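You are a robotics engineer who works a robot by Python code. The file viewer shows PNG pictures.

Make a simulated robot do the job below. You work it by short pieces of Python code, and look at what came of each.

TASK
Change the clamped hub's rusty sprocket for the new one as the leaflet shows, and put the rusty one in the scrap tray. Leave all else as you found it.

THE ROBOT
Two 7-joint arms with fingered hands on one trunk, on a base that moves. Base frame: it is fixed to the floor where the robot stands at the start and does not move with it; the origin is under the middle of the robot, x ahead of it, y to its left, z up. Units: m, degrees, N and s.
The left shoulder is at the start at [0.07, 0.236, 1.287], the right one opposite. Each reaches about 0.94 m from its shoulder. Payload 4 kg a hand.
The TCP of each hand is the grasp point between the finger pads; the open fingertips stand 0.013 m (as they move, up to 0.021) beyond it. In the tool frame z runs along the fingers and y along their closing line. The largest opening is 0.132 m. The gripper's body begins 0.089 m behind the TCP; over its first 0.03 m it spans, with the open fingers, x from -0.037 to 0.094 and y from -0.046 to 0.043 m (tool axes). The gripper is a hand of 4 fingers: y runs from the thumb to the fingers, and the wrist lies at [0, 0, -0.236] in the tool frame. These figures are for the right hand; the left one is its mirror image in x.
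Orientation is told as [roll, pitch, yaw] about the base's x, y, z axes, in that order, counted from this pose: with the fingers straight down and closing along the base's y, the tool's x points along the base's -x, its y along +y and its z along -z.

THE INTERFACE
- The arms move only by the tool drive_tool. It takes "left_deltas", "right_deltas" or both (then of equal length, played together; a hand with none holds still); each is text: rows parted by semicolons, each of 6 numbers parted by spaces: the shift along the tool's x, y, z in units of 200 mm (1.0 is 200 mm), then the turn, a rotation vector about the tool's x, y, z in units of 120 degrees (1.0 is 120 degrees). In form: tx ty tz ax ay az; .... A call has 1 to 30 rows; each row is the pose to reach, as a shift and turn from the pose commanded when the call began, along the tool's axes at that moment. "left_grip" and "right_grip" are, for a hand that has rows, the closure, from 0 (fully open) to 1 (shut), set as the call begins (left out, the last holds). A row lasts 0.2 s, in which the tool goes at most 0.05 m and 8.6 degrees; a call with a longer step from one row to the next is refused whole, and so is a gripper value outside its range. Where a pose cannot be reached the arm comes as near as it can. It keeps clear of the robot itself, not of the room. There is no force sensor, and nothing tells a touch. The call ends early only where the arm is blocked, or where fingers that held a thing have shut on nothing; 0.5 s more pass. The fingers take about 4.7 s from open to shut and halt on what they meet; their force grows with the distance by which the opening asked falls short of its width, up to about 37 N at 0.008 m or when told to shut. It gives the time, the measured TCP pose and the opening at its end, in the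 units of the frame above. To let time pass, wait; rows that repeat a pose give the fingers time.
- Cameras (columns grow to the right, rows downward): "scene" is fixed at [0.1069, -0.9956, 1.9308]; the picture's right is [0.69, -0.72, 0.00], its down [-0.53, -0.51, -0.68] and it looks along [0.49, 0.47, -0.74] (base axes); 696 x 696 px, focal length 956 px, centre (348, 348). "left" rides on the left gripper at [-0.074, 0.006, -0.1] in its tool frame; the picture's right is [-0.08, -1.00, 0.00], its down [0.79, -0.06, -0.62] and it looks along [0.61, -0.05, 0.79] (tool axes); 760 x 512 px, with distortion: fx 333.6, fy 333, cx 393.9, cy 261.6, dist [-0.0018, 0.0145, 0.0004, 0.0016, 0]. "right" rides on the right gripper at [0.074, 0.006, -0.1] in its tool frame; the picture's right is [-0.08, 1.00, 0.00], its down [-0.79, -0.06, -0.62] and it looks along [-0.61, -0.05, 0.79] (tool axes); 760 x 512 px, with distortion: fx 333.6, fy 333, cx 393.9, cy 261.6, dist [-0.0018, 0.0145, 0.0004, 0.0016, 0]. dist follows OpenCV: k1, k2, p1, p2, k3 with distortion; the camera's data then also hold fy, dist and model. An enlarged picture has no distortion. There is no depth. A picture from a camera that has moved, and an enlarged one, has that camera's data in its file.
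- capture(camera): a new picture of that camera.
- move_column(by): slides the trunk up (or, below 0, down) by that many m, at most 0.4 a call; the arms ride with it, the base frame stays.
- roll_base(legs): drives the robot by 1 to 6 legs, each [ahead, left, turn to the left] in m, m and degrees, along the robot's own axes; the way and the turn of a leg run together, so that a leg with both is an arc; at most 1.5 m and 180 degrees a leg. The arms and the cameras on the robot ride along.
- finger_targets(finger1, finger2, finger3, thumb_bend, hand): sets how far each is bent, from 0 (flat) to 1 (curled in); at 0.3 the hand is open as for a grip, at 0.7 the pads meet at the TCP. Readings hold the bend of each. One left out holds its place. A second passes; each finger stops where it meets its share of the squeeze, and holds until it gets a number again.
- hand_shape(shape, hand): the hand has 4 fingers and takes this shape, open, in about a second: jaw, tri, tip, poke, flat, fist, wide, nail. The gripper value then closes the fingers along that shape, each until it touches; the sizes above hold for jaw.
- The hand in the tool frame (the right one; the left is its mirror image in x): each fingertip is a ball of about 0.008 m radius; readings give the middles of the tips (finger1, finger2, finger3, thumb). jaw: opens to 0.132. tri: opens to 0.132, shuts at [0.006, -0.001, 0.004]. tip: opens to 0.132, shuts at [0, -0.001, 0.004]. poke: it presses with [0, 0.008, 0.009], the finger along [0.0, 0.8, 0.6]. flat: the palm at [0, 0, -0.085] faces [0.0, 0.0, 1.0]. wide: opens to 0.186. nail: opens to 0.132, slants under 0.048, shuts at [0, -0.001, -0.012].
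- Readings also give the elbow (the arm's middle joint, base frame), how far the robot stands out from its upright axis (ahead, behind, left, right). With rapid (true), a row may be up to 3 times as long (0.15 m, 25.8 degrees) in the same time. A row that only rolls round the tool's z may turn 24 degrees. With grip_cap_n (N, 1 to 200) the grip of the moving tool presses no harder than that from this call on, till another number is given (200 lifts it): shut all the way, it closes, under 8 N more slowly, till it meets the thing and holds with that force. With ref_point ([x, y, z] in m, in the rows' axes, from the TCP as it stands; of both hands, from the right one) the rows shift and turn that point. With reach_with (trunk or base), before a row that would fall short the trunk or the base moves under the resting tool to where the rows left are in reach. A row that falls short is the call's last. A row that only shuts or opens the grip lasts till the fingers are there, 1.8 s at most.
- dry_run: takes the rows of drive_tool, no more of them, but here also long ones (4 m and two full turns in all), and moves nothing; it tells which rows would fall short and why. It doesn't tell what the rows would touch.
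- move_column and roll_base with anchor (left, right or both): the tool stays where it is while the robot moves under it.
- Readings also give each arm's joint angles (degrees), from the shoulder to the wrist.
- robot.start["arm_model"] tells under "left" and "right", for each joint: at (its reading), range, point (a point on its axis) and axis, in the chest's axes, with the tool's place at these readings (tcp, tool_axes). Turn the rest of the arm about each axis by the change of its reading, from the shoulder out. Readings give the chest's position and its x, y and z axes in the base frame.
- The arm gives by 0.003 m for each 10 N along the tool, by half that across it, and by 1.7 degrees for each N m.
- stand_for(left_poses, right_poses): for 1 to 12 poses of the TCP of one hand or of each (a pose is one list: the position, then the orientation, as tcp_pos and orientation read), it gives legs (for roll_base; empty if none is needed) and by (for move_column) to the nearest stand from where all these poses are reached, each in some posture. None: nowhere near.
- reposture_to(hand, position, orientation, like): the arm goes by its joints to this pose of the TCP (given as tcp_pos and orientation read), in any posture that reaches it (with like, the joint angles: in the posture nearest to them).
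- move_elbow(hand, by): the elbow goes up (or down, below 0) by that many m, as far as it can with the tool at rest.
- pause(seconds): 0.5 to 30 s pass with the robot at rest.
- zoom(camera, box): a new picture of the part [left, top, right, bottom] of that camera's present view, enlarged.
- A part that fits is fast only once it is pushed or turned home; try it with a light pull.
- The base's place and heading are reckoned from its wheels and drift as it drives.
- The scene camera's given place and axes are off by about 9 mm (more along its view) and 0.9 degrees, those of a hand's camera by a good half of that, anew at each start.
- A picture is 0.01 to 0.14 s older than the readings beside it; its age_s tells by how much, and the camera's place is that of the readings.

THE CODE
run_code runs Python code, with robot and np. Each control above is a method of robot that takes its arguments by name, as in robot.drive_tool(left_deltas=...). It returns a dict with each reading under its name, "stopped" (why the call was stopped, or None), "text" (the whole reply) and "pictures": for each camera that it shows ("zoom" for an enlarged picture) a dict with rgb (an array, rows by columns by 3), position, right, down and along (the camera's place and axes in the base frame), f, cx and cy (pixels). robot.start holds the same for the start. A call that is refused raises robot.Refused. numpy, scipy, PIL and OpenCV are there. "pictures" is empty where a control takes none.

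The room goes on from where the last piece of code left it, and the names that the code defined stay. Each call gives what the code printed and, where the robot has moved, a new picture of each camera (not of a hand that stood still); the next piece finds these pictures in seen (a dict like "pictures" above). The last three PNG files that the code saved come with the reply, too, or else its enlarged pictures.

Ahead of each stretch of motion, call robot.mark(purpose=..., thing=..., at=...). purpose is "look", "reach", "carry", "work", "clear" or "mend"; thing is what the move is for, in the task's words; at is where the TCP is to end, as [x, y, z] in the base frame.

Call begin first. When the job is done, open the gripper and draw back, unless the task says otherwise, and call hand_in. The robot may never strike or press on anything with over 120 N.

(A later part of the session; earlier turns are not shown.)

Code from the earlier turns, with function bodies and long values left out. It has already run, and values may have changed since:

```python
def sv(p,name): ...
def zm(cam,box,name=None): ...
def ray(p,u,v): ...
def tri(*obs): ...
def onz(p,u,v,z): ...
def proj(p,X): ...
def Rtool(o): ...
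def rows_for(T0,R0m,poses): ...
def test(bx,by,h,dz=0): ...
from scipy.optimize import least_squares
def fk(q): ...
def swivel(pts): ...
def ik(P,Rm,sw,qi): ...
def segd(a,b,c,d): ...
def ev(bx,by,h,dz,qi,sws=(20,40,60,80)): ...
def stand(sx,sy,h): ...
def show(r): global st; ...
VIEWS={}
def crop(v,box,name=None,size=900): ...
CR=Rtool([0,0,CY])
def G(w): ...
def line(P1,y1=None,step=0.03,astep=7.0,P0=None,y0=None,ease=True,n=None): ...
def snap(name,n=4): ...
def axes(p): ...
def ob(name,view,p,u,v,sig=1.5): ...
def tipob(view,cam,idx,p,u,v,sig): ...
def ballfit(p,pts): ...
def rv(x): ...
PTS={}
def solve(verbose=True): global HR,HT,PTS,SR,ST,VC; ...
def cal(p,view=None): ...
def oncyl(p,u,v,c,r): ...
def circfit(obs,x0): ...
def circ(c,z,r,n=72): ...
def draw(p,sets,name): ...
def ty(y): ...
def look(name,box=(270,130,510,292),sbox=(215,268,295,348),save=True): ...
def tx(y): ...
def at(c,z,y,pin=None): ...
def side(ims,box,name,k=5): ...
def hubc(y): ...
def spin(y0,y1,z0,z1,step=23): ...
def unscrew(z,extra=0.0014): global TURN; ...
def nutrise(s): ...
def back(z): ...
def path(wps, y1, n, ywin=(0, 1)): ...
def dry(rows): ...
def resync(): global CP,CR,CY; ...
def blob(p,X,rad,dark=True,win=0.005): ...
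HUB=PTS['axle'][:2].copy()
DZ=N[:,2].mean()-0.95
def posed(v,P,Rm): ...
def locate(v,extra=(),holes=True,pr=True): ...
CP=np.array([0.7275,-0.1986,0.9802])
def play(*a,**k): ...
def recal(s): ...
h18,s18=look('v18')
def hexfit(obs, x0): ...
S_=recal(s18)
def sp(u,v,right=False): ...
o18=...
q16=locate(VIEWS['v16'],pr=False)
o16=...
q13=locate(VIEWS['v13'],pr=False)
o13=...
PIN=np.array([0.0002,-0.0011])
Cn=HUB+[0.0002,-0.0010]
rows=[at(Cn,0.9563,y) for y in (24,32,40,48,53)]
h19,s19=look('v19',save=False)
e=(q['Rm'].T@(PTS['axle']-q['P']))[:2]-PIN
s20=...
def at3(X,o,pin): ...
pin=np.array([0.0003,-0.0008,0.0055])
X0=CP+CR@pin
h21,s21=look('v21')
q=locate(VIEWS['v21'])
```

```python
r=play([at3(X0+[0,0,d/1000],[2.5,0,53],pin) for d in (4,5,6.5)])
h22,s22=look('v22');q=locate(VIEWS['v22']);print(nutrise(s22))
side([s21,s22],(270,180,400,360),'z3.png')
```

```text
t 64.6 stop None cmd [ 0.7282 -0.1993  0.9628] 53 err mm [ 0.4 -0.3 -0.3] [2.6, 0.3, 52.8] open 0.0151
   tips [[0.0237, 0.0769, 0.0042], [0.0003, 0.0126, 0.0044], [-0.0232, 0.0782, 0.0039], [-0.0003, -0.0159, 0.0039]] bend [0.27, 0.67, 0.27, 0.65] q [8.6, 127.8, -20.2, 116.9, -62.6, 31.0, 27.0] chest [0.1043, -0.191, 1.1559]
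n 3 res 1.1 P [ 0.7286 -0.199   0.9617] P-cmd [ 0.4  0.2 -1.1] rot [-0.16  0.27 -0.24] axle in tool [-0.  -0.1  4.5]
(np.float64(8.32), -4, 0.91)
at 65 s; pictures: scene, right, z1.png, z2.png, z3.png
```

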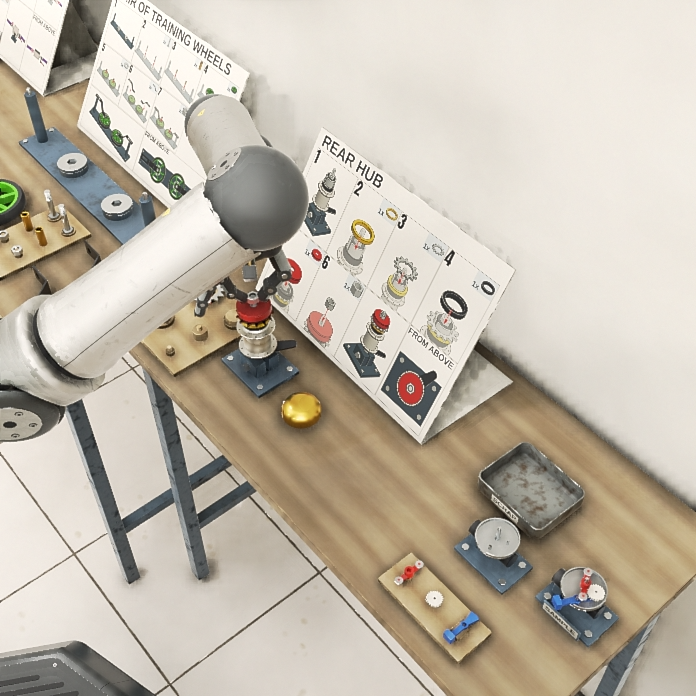

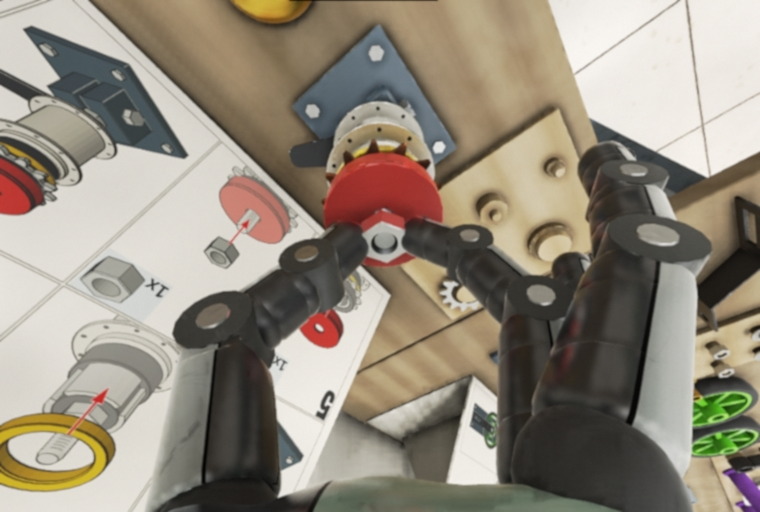

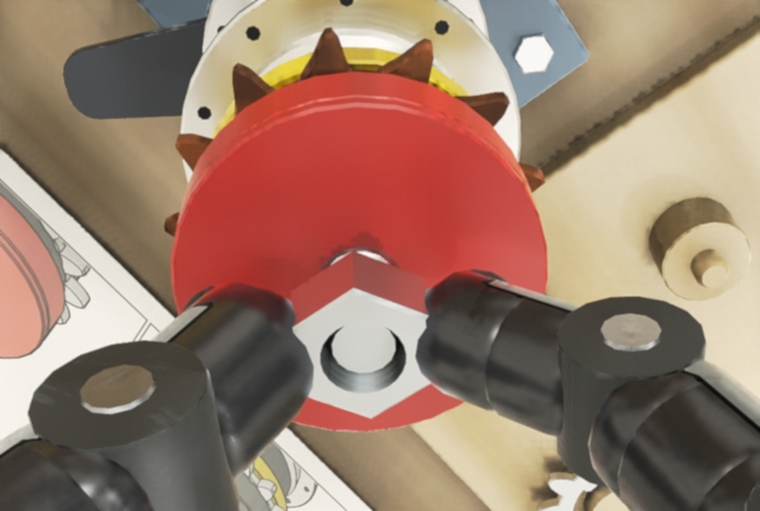

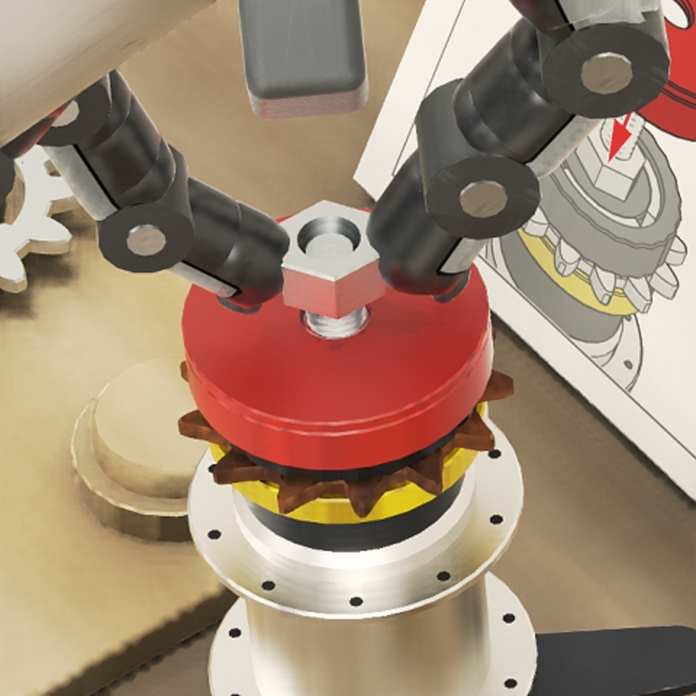

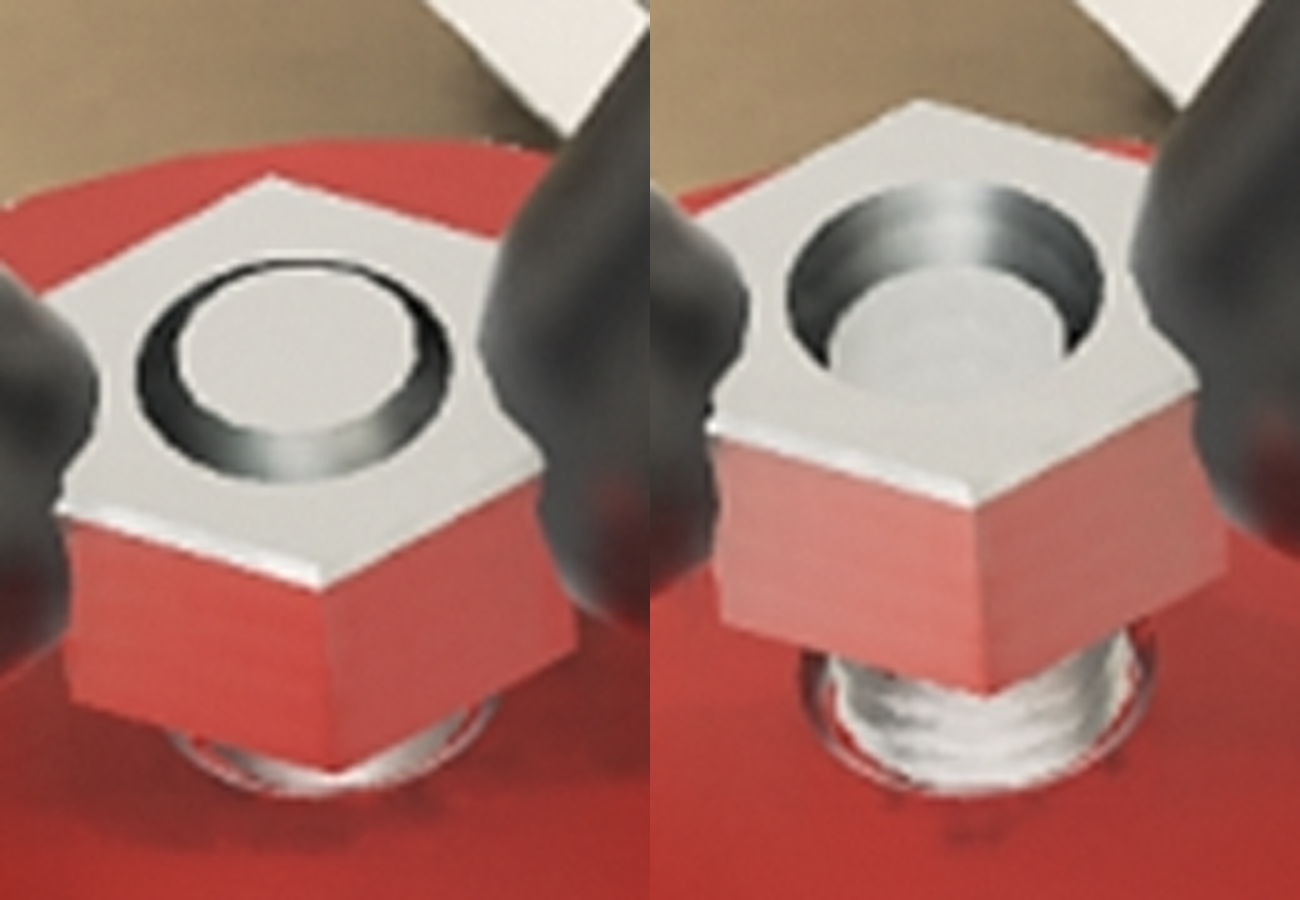

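```python
def rolled(rows,r0,r1=None):
    r1=r0 if r1 is None else r1;n=len(rows)
    return [(p,[r0+(r1-r0)*(i+1)/n,0,y]) for i,(p,y) in enumerate(rows)]
pinN=np.array([0.0001,-0.0003,0.0103])
NUTPEG=PTS['nutpeg'].copy()
P1=at3(NUTPEG+[0,-0.0004,0.004],[2.5,0,53],pinN)[0];P0=CP.copy()
rows=rolled(path([(0.15,P0+[0,0,0.005]),(0.27,P0+[0,0,0.017]),(0.5,np.r_[(P0*.5+P1*.5)[:2],0.975]),(0.72,np.r_[(P0*.06+P1*.94)[:2],0.905]),(0.87,P1+[0,0,0.02]),(1,P1)],53,20),2.5)
dry(rows)
robot.mark(purpose='carry',thing='axle nut, to its peg on the board',at=list(P1-[0,0,0.011]))
r=play(rows)
h23,s23=look('v23',sbox=(135,305,205,375))
```

```text
max step 0.025, 0.0 deg
every row is in reach
t 68.9 stop None cmd [ 0.6444 -0.0811  0.8374] 53.0 err mm [-0.2 -0.2 -2.6] [2.8, 0.0, 52.8] open 0.0151
   tips [[0.0237, 0.0769, 0.0042], [0.0003, 0.0126, 0.0044], [-0.0229, 0.077, 0.0044], [-0.0003, -0.0159, 0.0039]] bend [0.27, 0.67, 0.27, 0.65] q [-29.5, 125.6, 7.0, 125.3, -48.5, 11.8, 53.6] chest [0.1049, -0.1899, 1.1555]
at 69 s; pictures: scene, right, z1.png, z2.png
```

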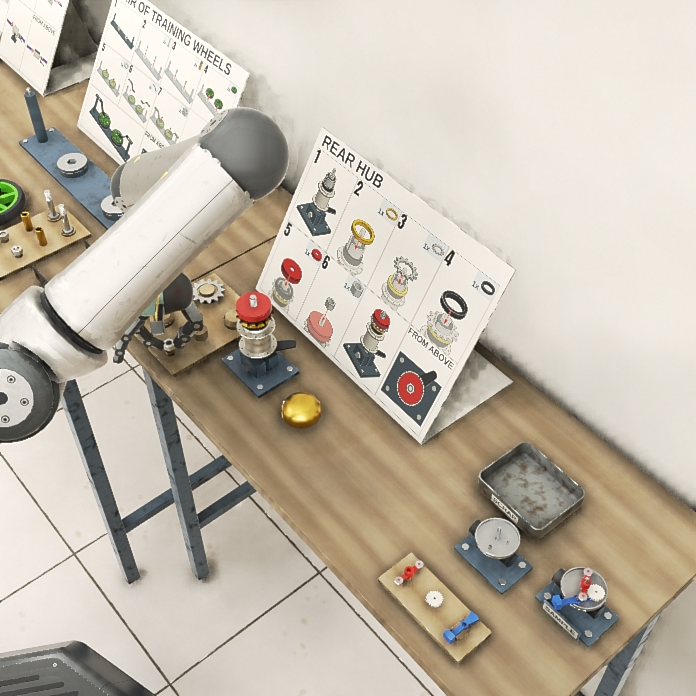

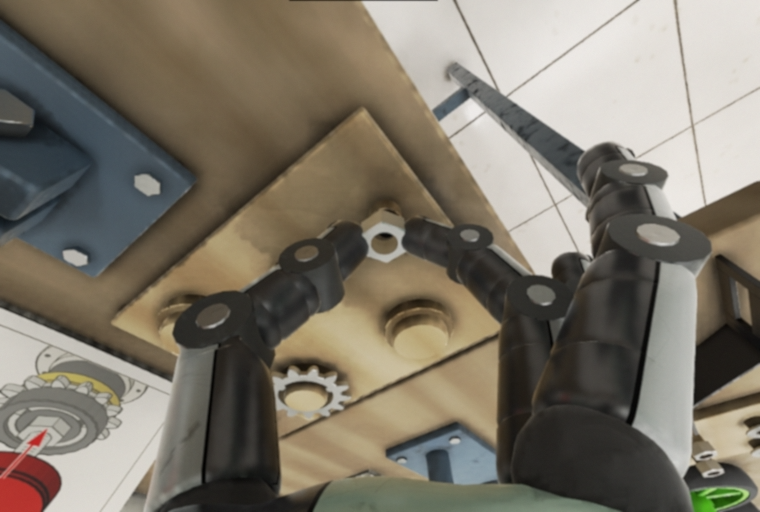

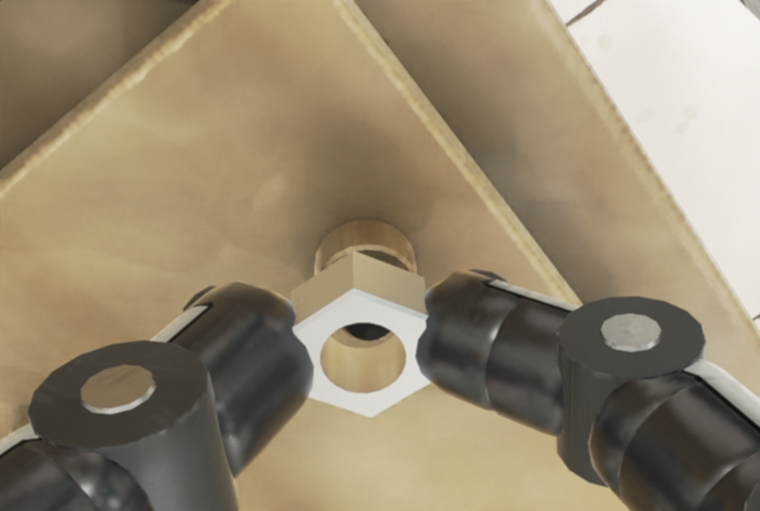

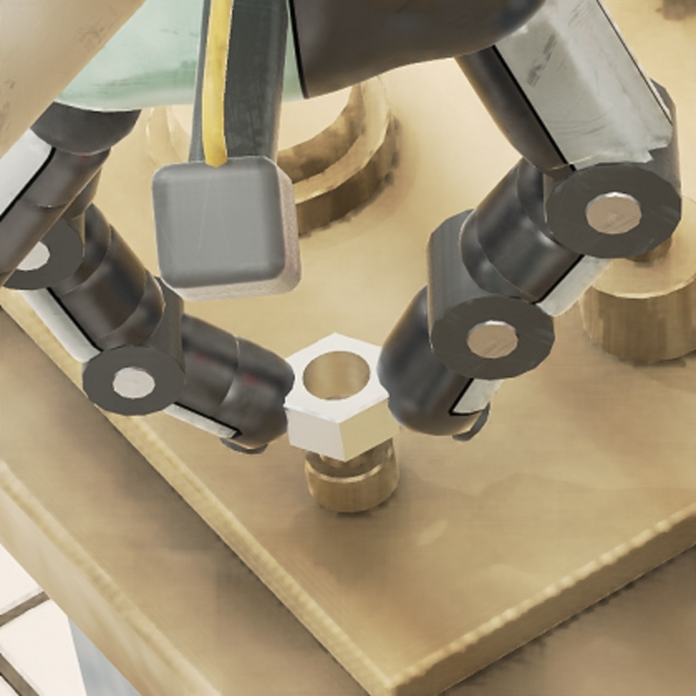

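```python
d=np.r_[0.0005*ty(53),0]
r=play(rolled([(CP+d+[0,0,-z/1000],53) for z in (2,5,8)],2.5))
h24,s24=look('v24',sbox=(135,305,205,375))
```

```text
t 69.8 stop None cmd [ 0.644  -0.0808  0.8294] 53 err mm [ 0.3  0.3 -1.5] [2.8, 0.0, 52.7] open 0.0151
   tips [[0.0237, 0.0769, 0.0042], [0.0003, 0.0126, 0.0044], [-0.0229, 0.077, 0.0044], [-0.0003, -0.0159, 0.0039]] bend [0.27, 0.67, 0.27, 0.65] q [-31.2, 125.6, 7.4, 125.0, -47.8, 10.9, 53.7] chest [0.1048, -0.1899, 1.1555]
at 70 s; pictures: scene, right, z1.png, z2.png
```

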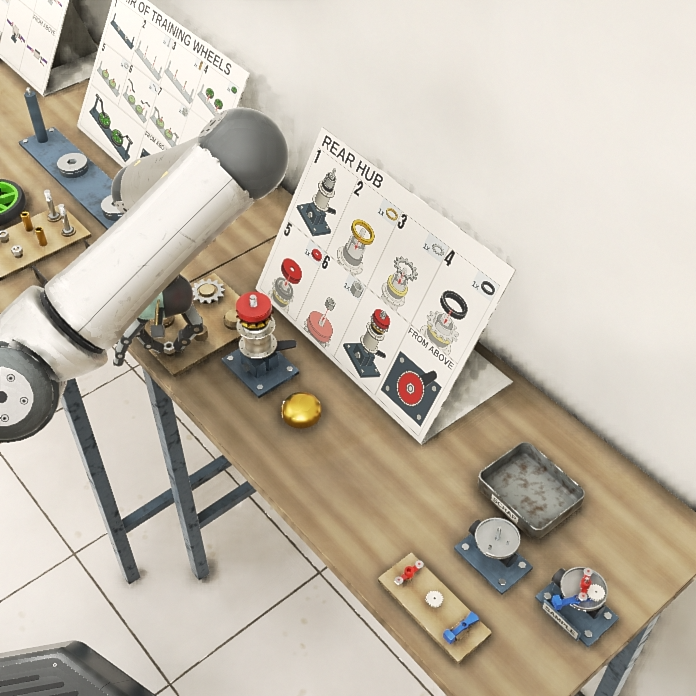

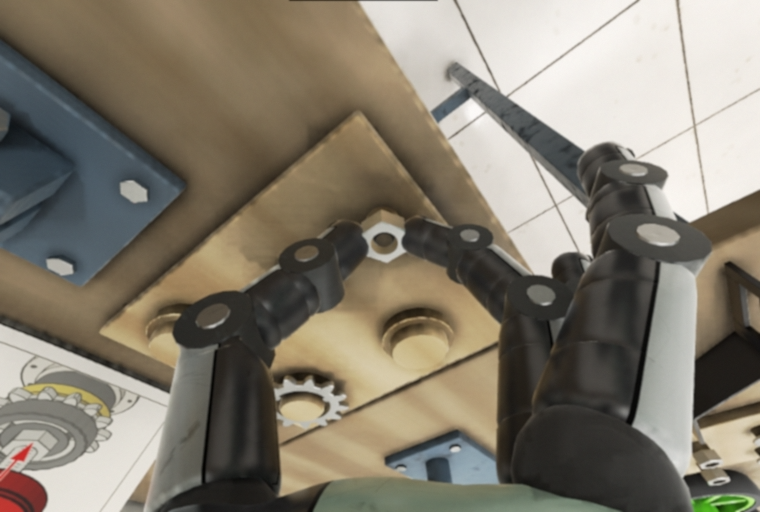

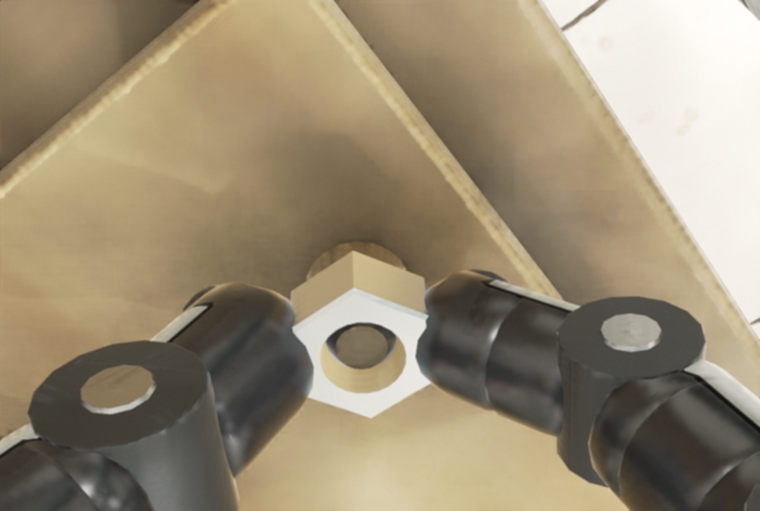

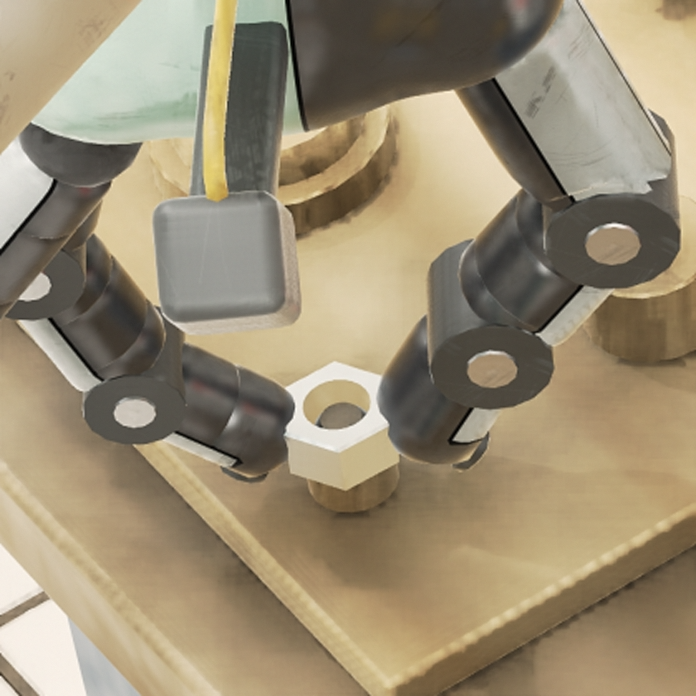

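```python
r=play(rolled([(CP+[0,0,-0.0013],53)],2.5),quiet=True);NUT_SET=CP.copy()
robot.mark(purpose='clear',thing='axle nut on its peg',at=list(CP+[0,0,0.035]))
r=play([(CP,[2.5,0,53])]*3+rolled([(CP+[0,0,z],53) for z in (0.007,0.022,0.035)],2.5,1.0),grip=G(0.04),quiet=True)
h25,s25=look('v25',sbox=(135,305,205,375),save=False);sv(h25,'z3.png');v25m=snap('v25m')
robot.mark(purpose='reach',thing='red cap on the hub',at=[*HUB,0.942])
r=robot.hand_shape(shape='jaw',hand='right');st=r
P0=CP.copy();P1=np.r_[HUB+[0,-0.0005],0.965]
rows=rolled(path([(0.4,np.r_[(P0*.85+P1*.15)[:2],0.972]),(0.75,np.r_[(P0*.1+P1*.9)[:2],0.982]),(1,P1)],50,15),1.0,0.7);dry(rows)
r=play(rows,grip=G(0.068))
h26,s26=look('v26');q=locate(VIEWS['v26'])
```

```text
t 70.3 stop None cmd [ 0.644  -0.0808  0.8281] 53 err mm [0.9 0.1 0.3] [2.8, -0.1, 52.7] open 0.0151
t 72.9 stop None cmd [ 0.644  -0.0808  0.8631] 53 err mm [ 0.8  0.3 -2.2] [0.9, 0.3, 52.8] open 0.042
max step 0.028, 0.2 deg
every row is in reach
t 77.1 stop None cmd [ 0.7285 -0.1994  0.965 ] 50.0 err mm [ 0.2 -0.9 -2.1] [1.0, 0.2, 50.2] open 0.0686
   tips [[0.0233, 0.0423, 0.0051], [-0.0002, 0.0414, 0.0046], [-0.0237, 0.0418, 0.0049], [0.0002, -0.0439, 0.0039]] bend [0.49, 0.49, 0.5, 0.49] q [9.0, 127.7, -19.4, 117.8, -63.7, 29.7, 30.3] chest [0.1041, -0.1911, 1.156]
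n 4 res 1.1 P [ 0.7282 -0.1995  0.9631] P-cmd [-0.4 -0.1 -1.9] rot [0.07 0.36 0.12] axle in tool [-0.7  0.   5.9]
at 77 s; pictures: scene, right, z3.png, z1.png, z2.png
```

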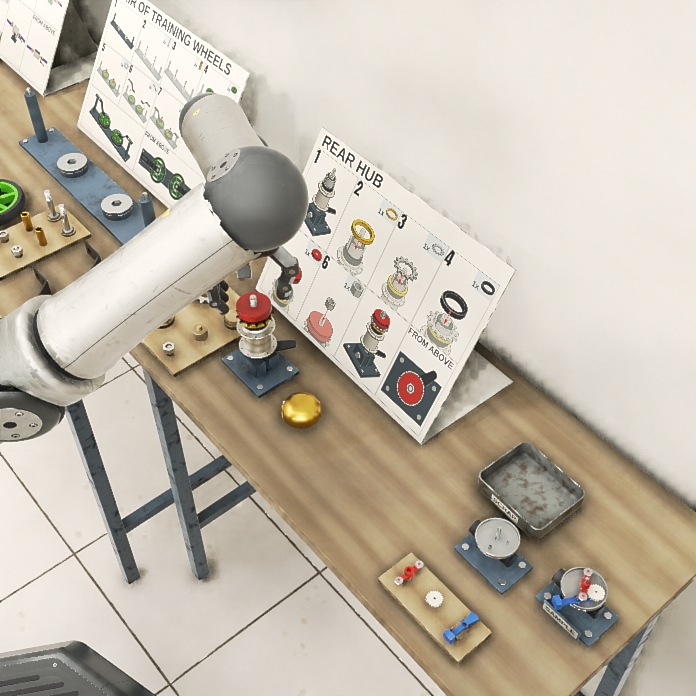

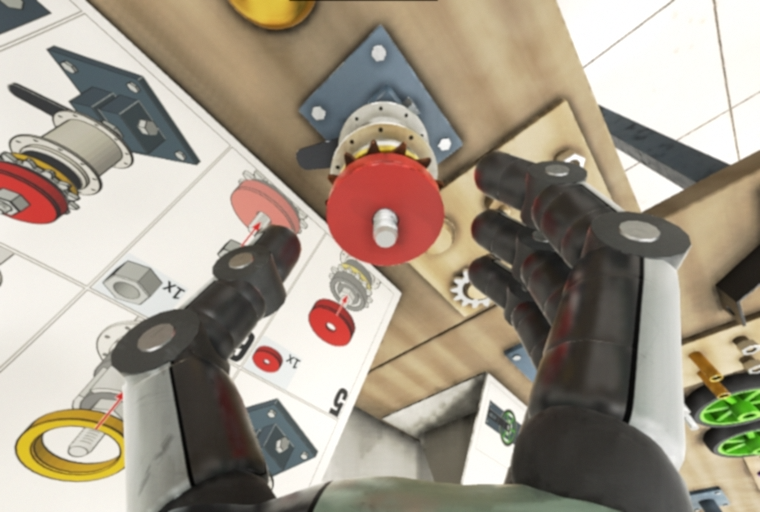

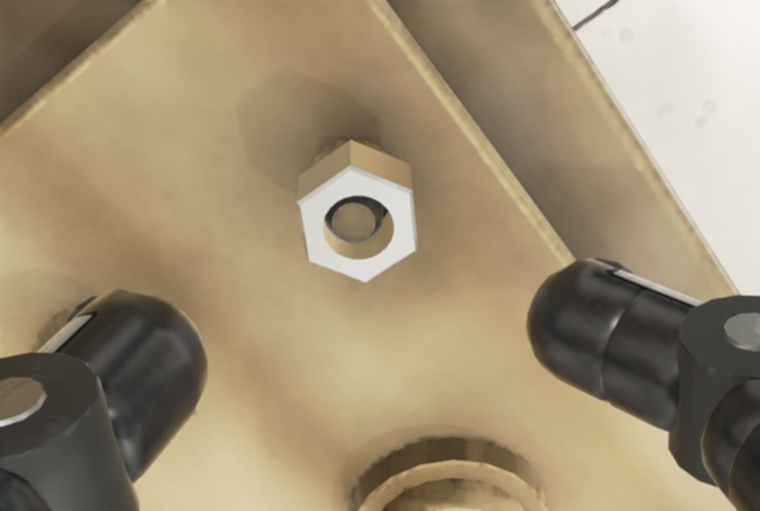

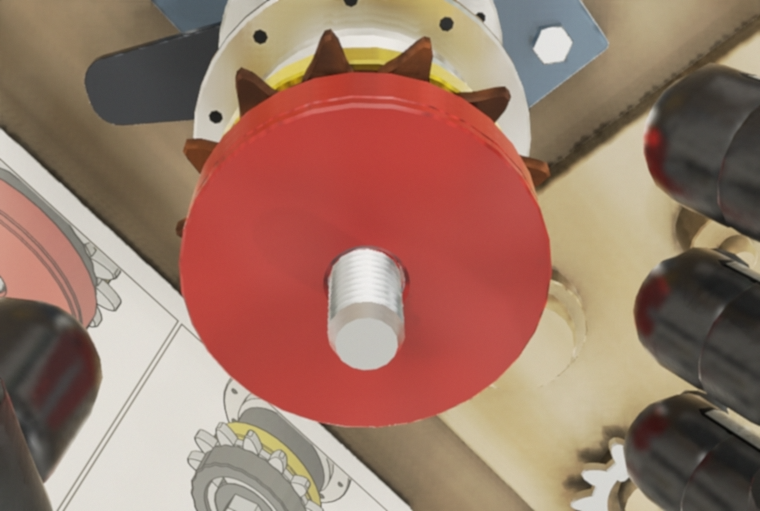

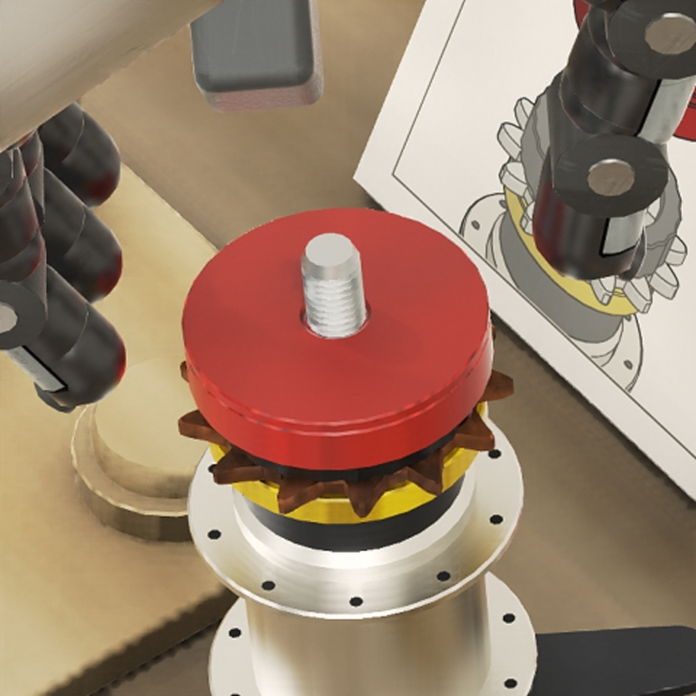

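```python
CP=CP+[0,0,-0.0018];NUT_SET=NUT_SET+[0,0,-0.0018]
pinC=np.array([0,-0.0008,0.0045])
XC=np.r_[HUB+[0.0002,-0.0001],0.9377];oC=[1.0,0,50]
rows=[at3(XC+[0,0,z],oC,pinC) for z in (0.015,0.007,0.002,0)]
r=play(rows,quiet=True)
h27,s27=look('v27',save=False);q=locate(VIEWS['v27'])
e=(q['Rm'].T@(np.r_[HUB,0.9377]-q['P']))-pinC;print('miss',e*1000)
if np.abs(e).max()<0.001:
    r=play([at3(XC,oC,pinC)],grip=1.0,cap=12)
    h28,s28=look('v28',box=(255,130,525,312));q=locate(VIEWS['v28'])
else: sv(h27,'z1.png');sv(s27,'z2.png')
```

```text
t 78.4 stop None cmd [ 0.7282 -0.1986  0.9422] 50 err mm [-0.7  0.7 -0.3] [1.0, 0.2, 50.2] open 0.0686
n 5 res 1.4 P [ 0.7278 -0.1984  0.942 ] P-cmd [-0.4  0.2 -0.2] rot [-0.14  0.12  0.09] axle in tool [ -0.   -0.7 -15.2]
miss [-0.0945 -0.2219 -0.2177]
t 80.9 stop None cmd [ 0.7282 -0.1986  0.9422] 50 err mm [-0.7  0.7 -0.4] [1.0, 0.2, 50.2] open 0.0392
   tips [[0.0229, 0.0188, 0.0049], [0.0006, 0.0313, 0.0052], [-0.0234, 0.0212, 0.0054], [0.0008, -0.033, 0.0033]] bend [0.63, 0.56, 0.62, 0.56] q [7.8, 125.6, -20.3, 118.5, -62.5, 26.6, 31.1] chest [0.1041, -0.1911, 1.156]
n 4 res 0.8 P [ 0.7276 -0.1984  0.9418] P-cmd [-0.5  0.2 -0.4] rot [-0.15  0.14  0.14] axle in tool [ -0.1  -0.8 -15.4]
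at 81 s; pictures: scene, right, z1.png, z2.png
```

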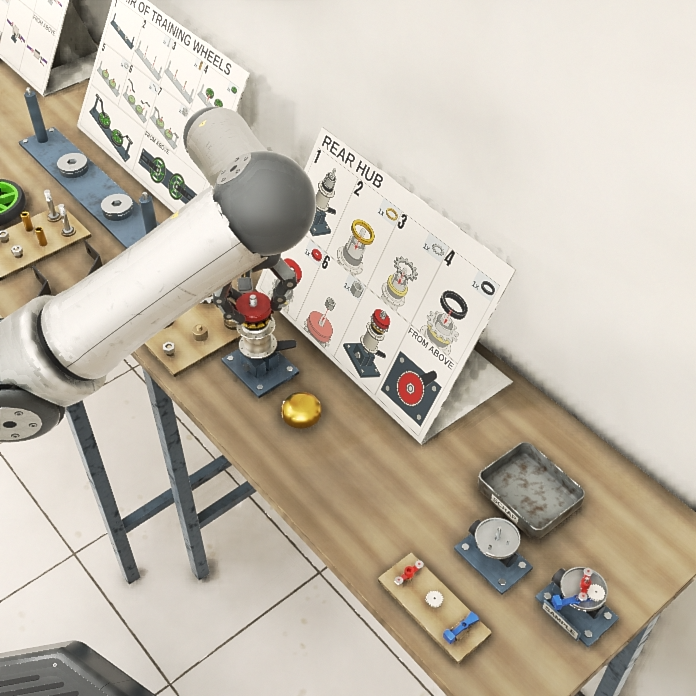

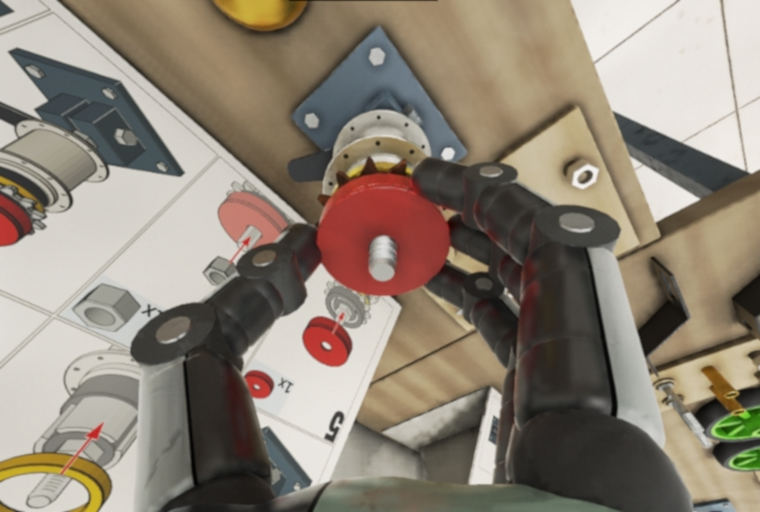

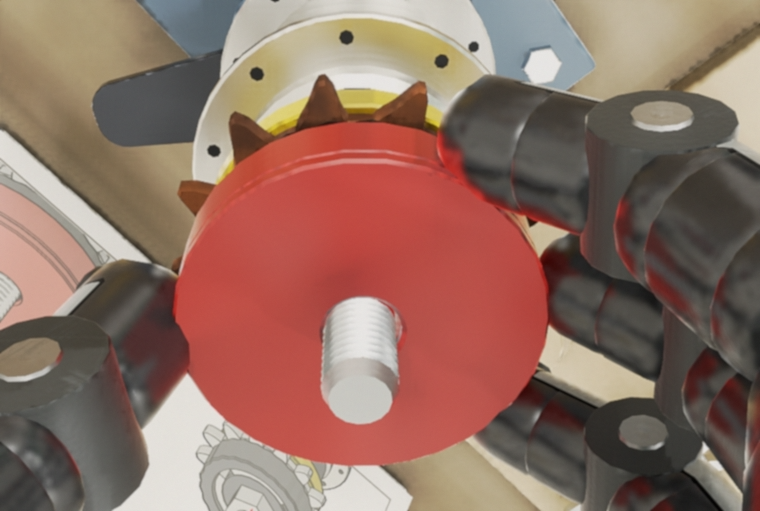

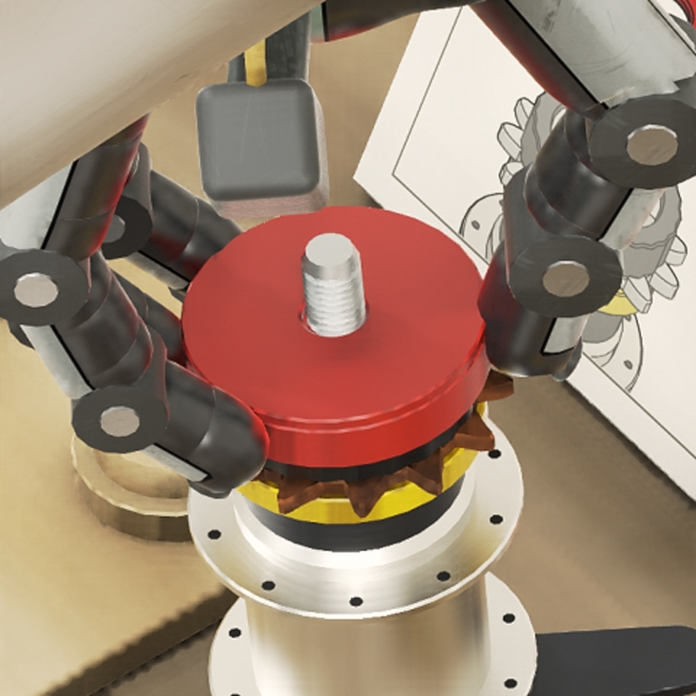

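```python
CAP_HUB=CP.copy()
robot.mark(purpose='carry',thing='red cap, off the hub to its peg',at=[0.7015,-0.086,0.826])
r=play([at3(XC+[0,0,z/1000],oC,pinC) for z in (1.5,4,7,11,16,23,32)])
h29,s29=look('v29',box=(255,130,525,312),sbox=(205,255,295,345));q=locate(VIEWS['v29'])
```

```text
t 82.7 stop None cmd [ 0.7282 -0.1986  0.9742] 50 err mm [ 0.  -0.8  0.2] [1.0, 0.2, 50.2] open 0.0392
   tips [[0.0229, 0.0188, 0.0049], [0.0006, 0.0313, 0.0052], [-0.0225, 0.0211, 0.0056], [0.0008, -0.033, 0.0033]] bend [0.63, 0.56, 0.62, 0.56] q [9.4, 128.4, -18.4, 117.5, -64.7, 31.0, 30.0] chest [0.104, -0.1911, 1.156]
n 2 res 1.7 P [ 0.7278 -0.1982  0.9743] P-cmd [-0.4  0.4  0.1] rot [-0.14  0.14  0.19] axle in tool [ 0.  -1.4 17.1]
at 83 s; pictures: scene, right, z1.png, z2.png
```

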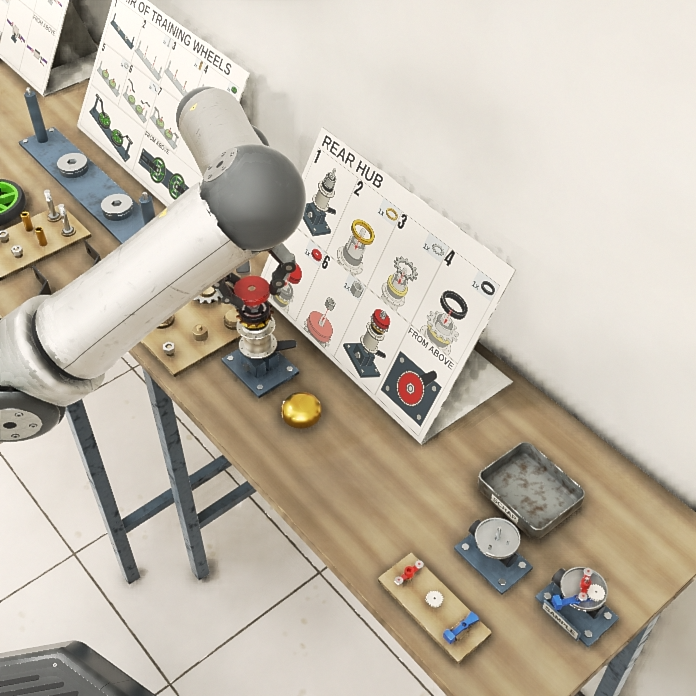

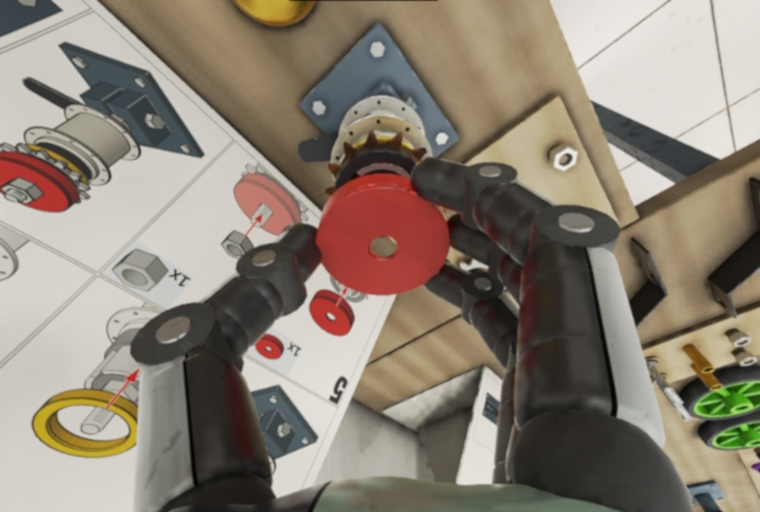

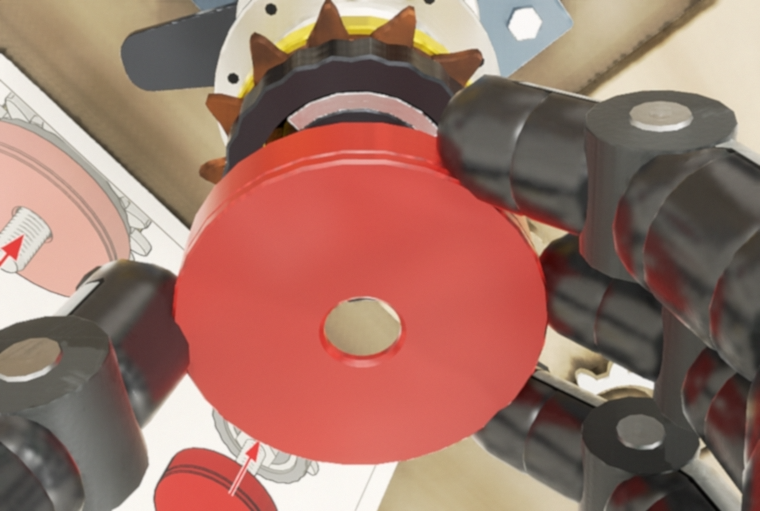

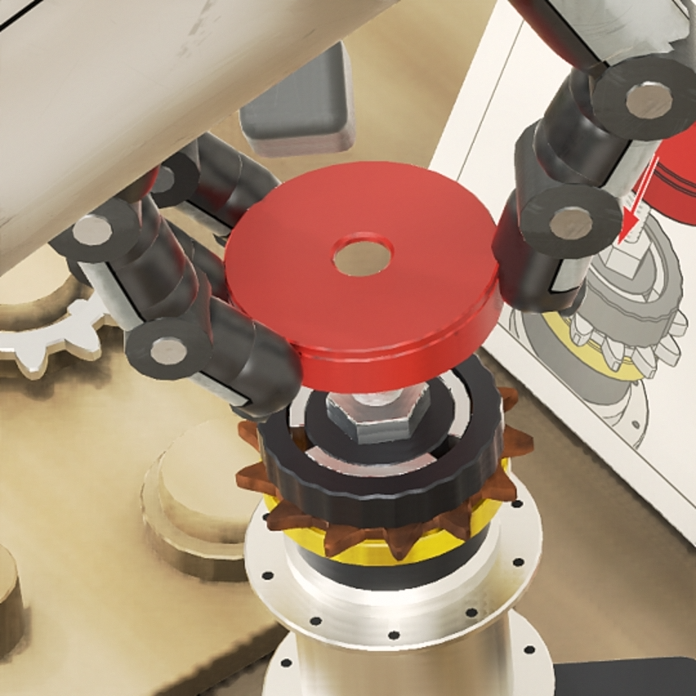

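```python
X,e=tri((q,362,331),(s29,362,255));pinC=q['Rm'].T@(X-q['P']);print(X,e,pinC)
print('ring top',circfit([(s29,258,425),(s29,503,415),(s29,385,500),(s29,290,477),(s29,470,472),(q,355,54),(q,280,82),(q,430,72),(q,232,150)],[*HUB,.936,.023]))
CAPPEG=PTS['cappeg'].copy();oC2=[1.0,0,-25]
P1=at3(CAPPEG+[0,0,0.0055],oC2,pinC)[0];P0=CP.copy()
rows=rolled(path([(0.36,np.r_[(P0*.35+P1*.65)[:2],0.968]),(0.62,np.r_[(P0*.03+P1*.97)[:2],0.905]),(0.82,P1+[0,0,0.018]),(1,P1)],-25,15,(0,0.85)),1.0);dry(rows)
r=play(rows)
h30,s30=look('v30',box=(255,130,525,312),sbox=(160,285,240,365))
```

```text
[ 0.7287 -0.1982  0.9749] [0.0, 0.0] [-0.0006 -0.0007 -0.0006]
ring top (array([ 0.7289, -0.1983,  0.9325,  0.0232]), np.float64(0.6083584567750759))
max step 0.022, 6.5 deg
every row is in reach
t 86.0 stop None cmd [ 0.7015 -0.0853  0.8367] -25.0 err mm [ 1.3 -1.1 -0.6] [1.0, 0.1, -24.9] open 0.0389
   tips [[0.0229, 0.0188, 0.0049], [0.0006, 0.0313, 0.0052], [-0.0225, 0.0211, 0.0056], [0.0008, -0.033, 0.0033]] bend [0.63, 0.56, 0.62, 0.56] q [-32.3, 120.7, 11.5, 116.5, -56.1, 11.9, 122.5] chest [0.1044, -0.1914, 1.1554]
at 86 s; pictures: scene, right, z1.png, z2.png
```

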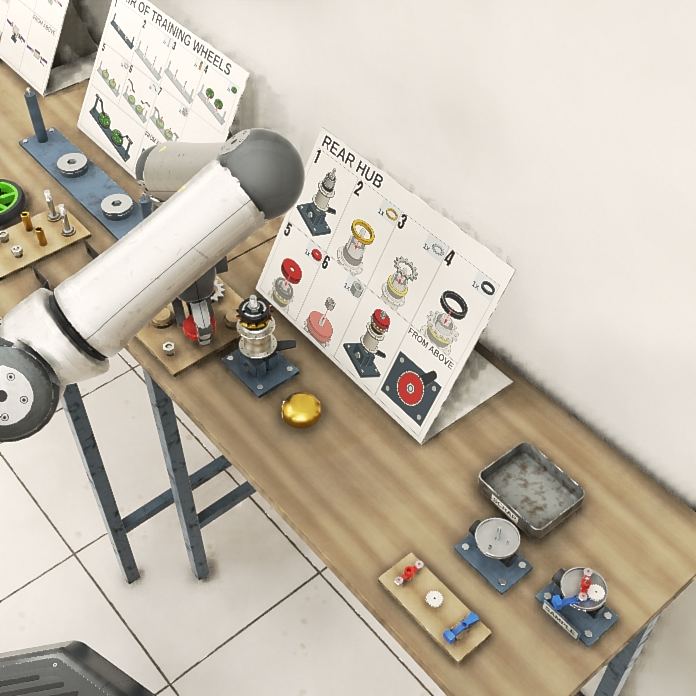

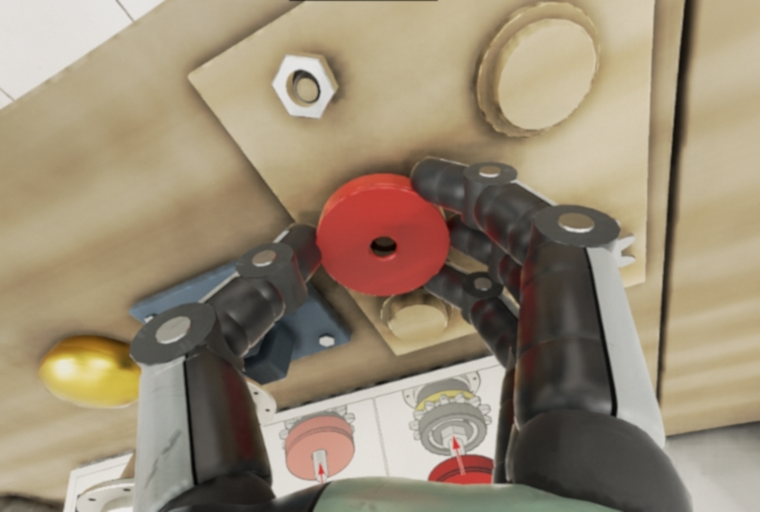

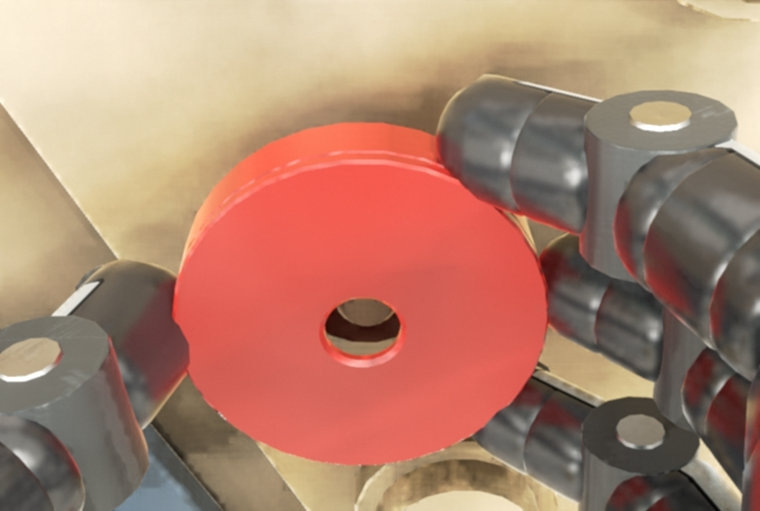

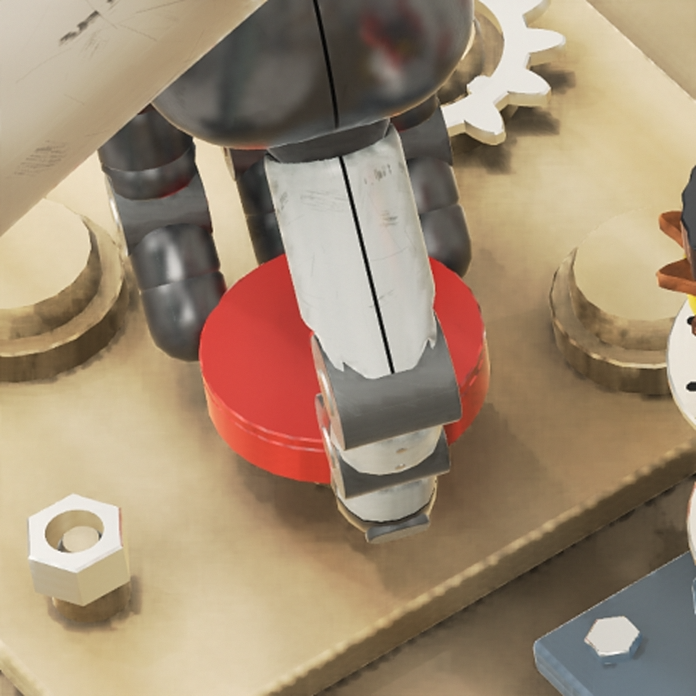

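```python
print(proj(h30,CAPPEG))
sring=cal(zm('scene',[228,285,284,341],'z3.png'))
d=np.r_[0.0006*tx(-25)+0.0003*ty(-25),0]
r=play([(CP+d+[0,0,-z/1000],oC2) for z in (2,5,8,10.3)])
h31,s31=look('v31',box=(255,130,525,312),sbox=(160,285,240,365))
```

```text
[[362.8996 303.5339]]
t 87.4 stop None cmd [ 0.7011 -0.0848  0.8264] -25 err mm [ 0.6 -0.5  0.9] [1.0, 0.1, -24.9] open 0.0389
   tips [[0.0229, 0.0188, 0.0049], [0.0006, 0.0313, 0.0052], [-0.0225, 0.0211, 0.0056], [0.0008, -0.033, 0.0033]] bend [0.63, 0.56, 0.62, 0.56] q [-34.2, 120.7, 11.9, 116.2, -54.9, 10.8, 122.6] chest [0.1043, -0.1914, 1.1554]
at 87 s; pictures: scene, right, z3.png, z1.png, z2.png
```

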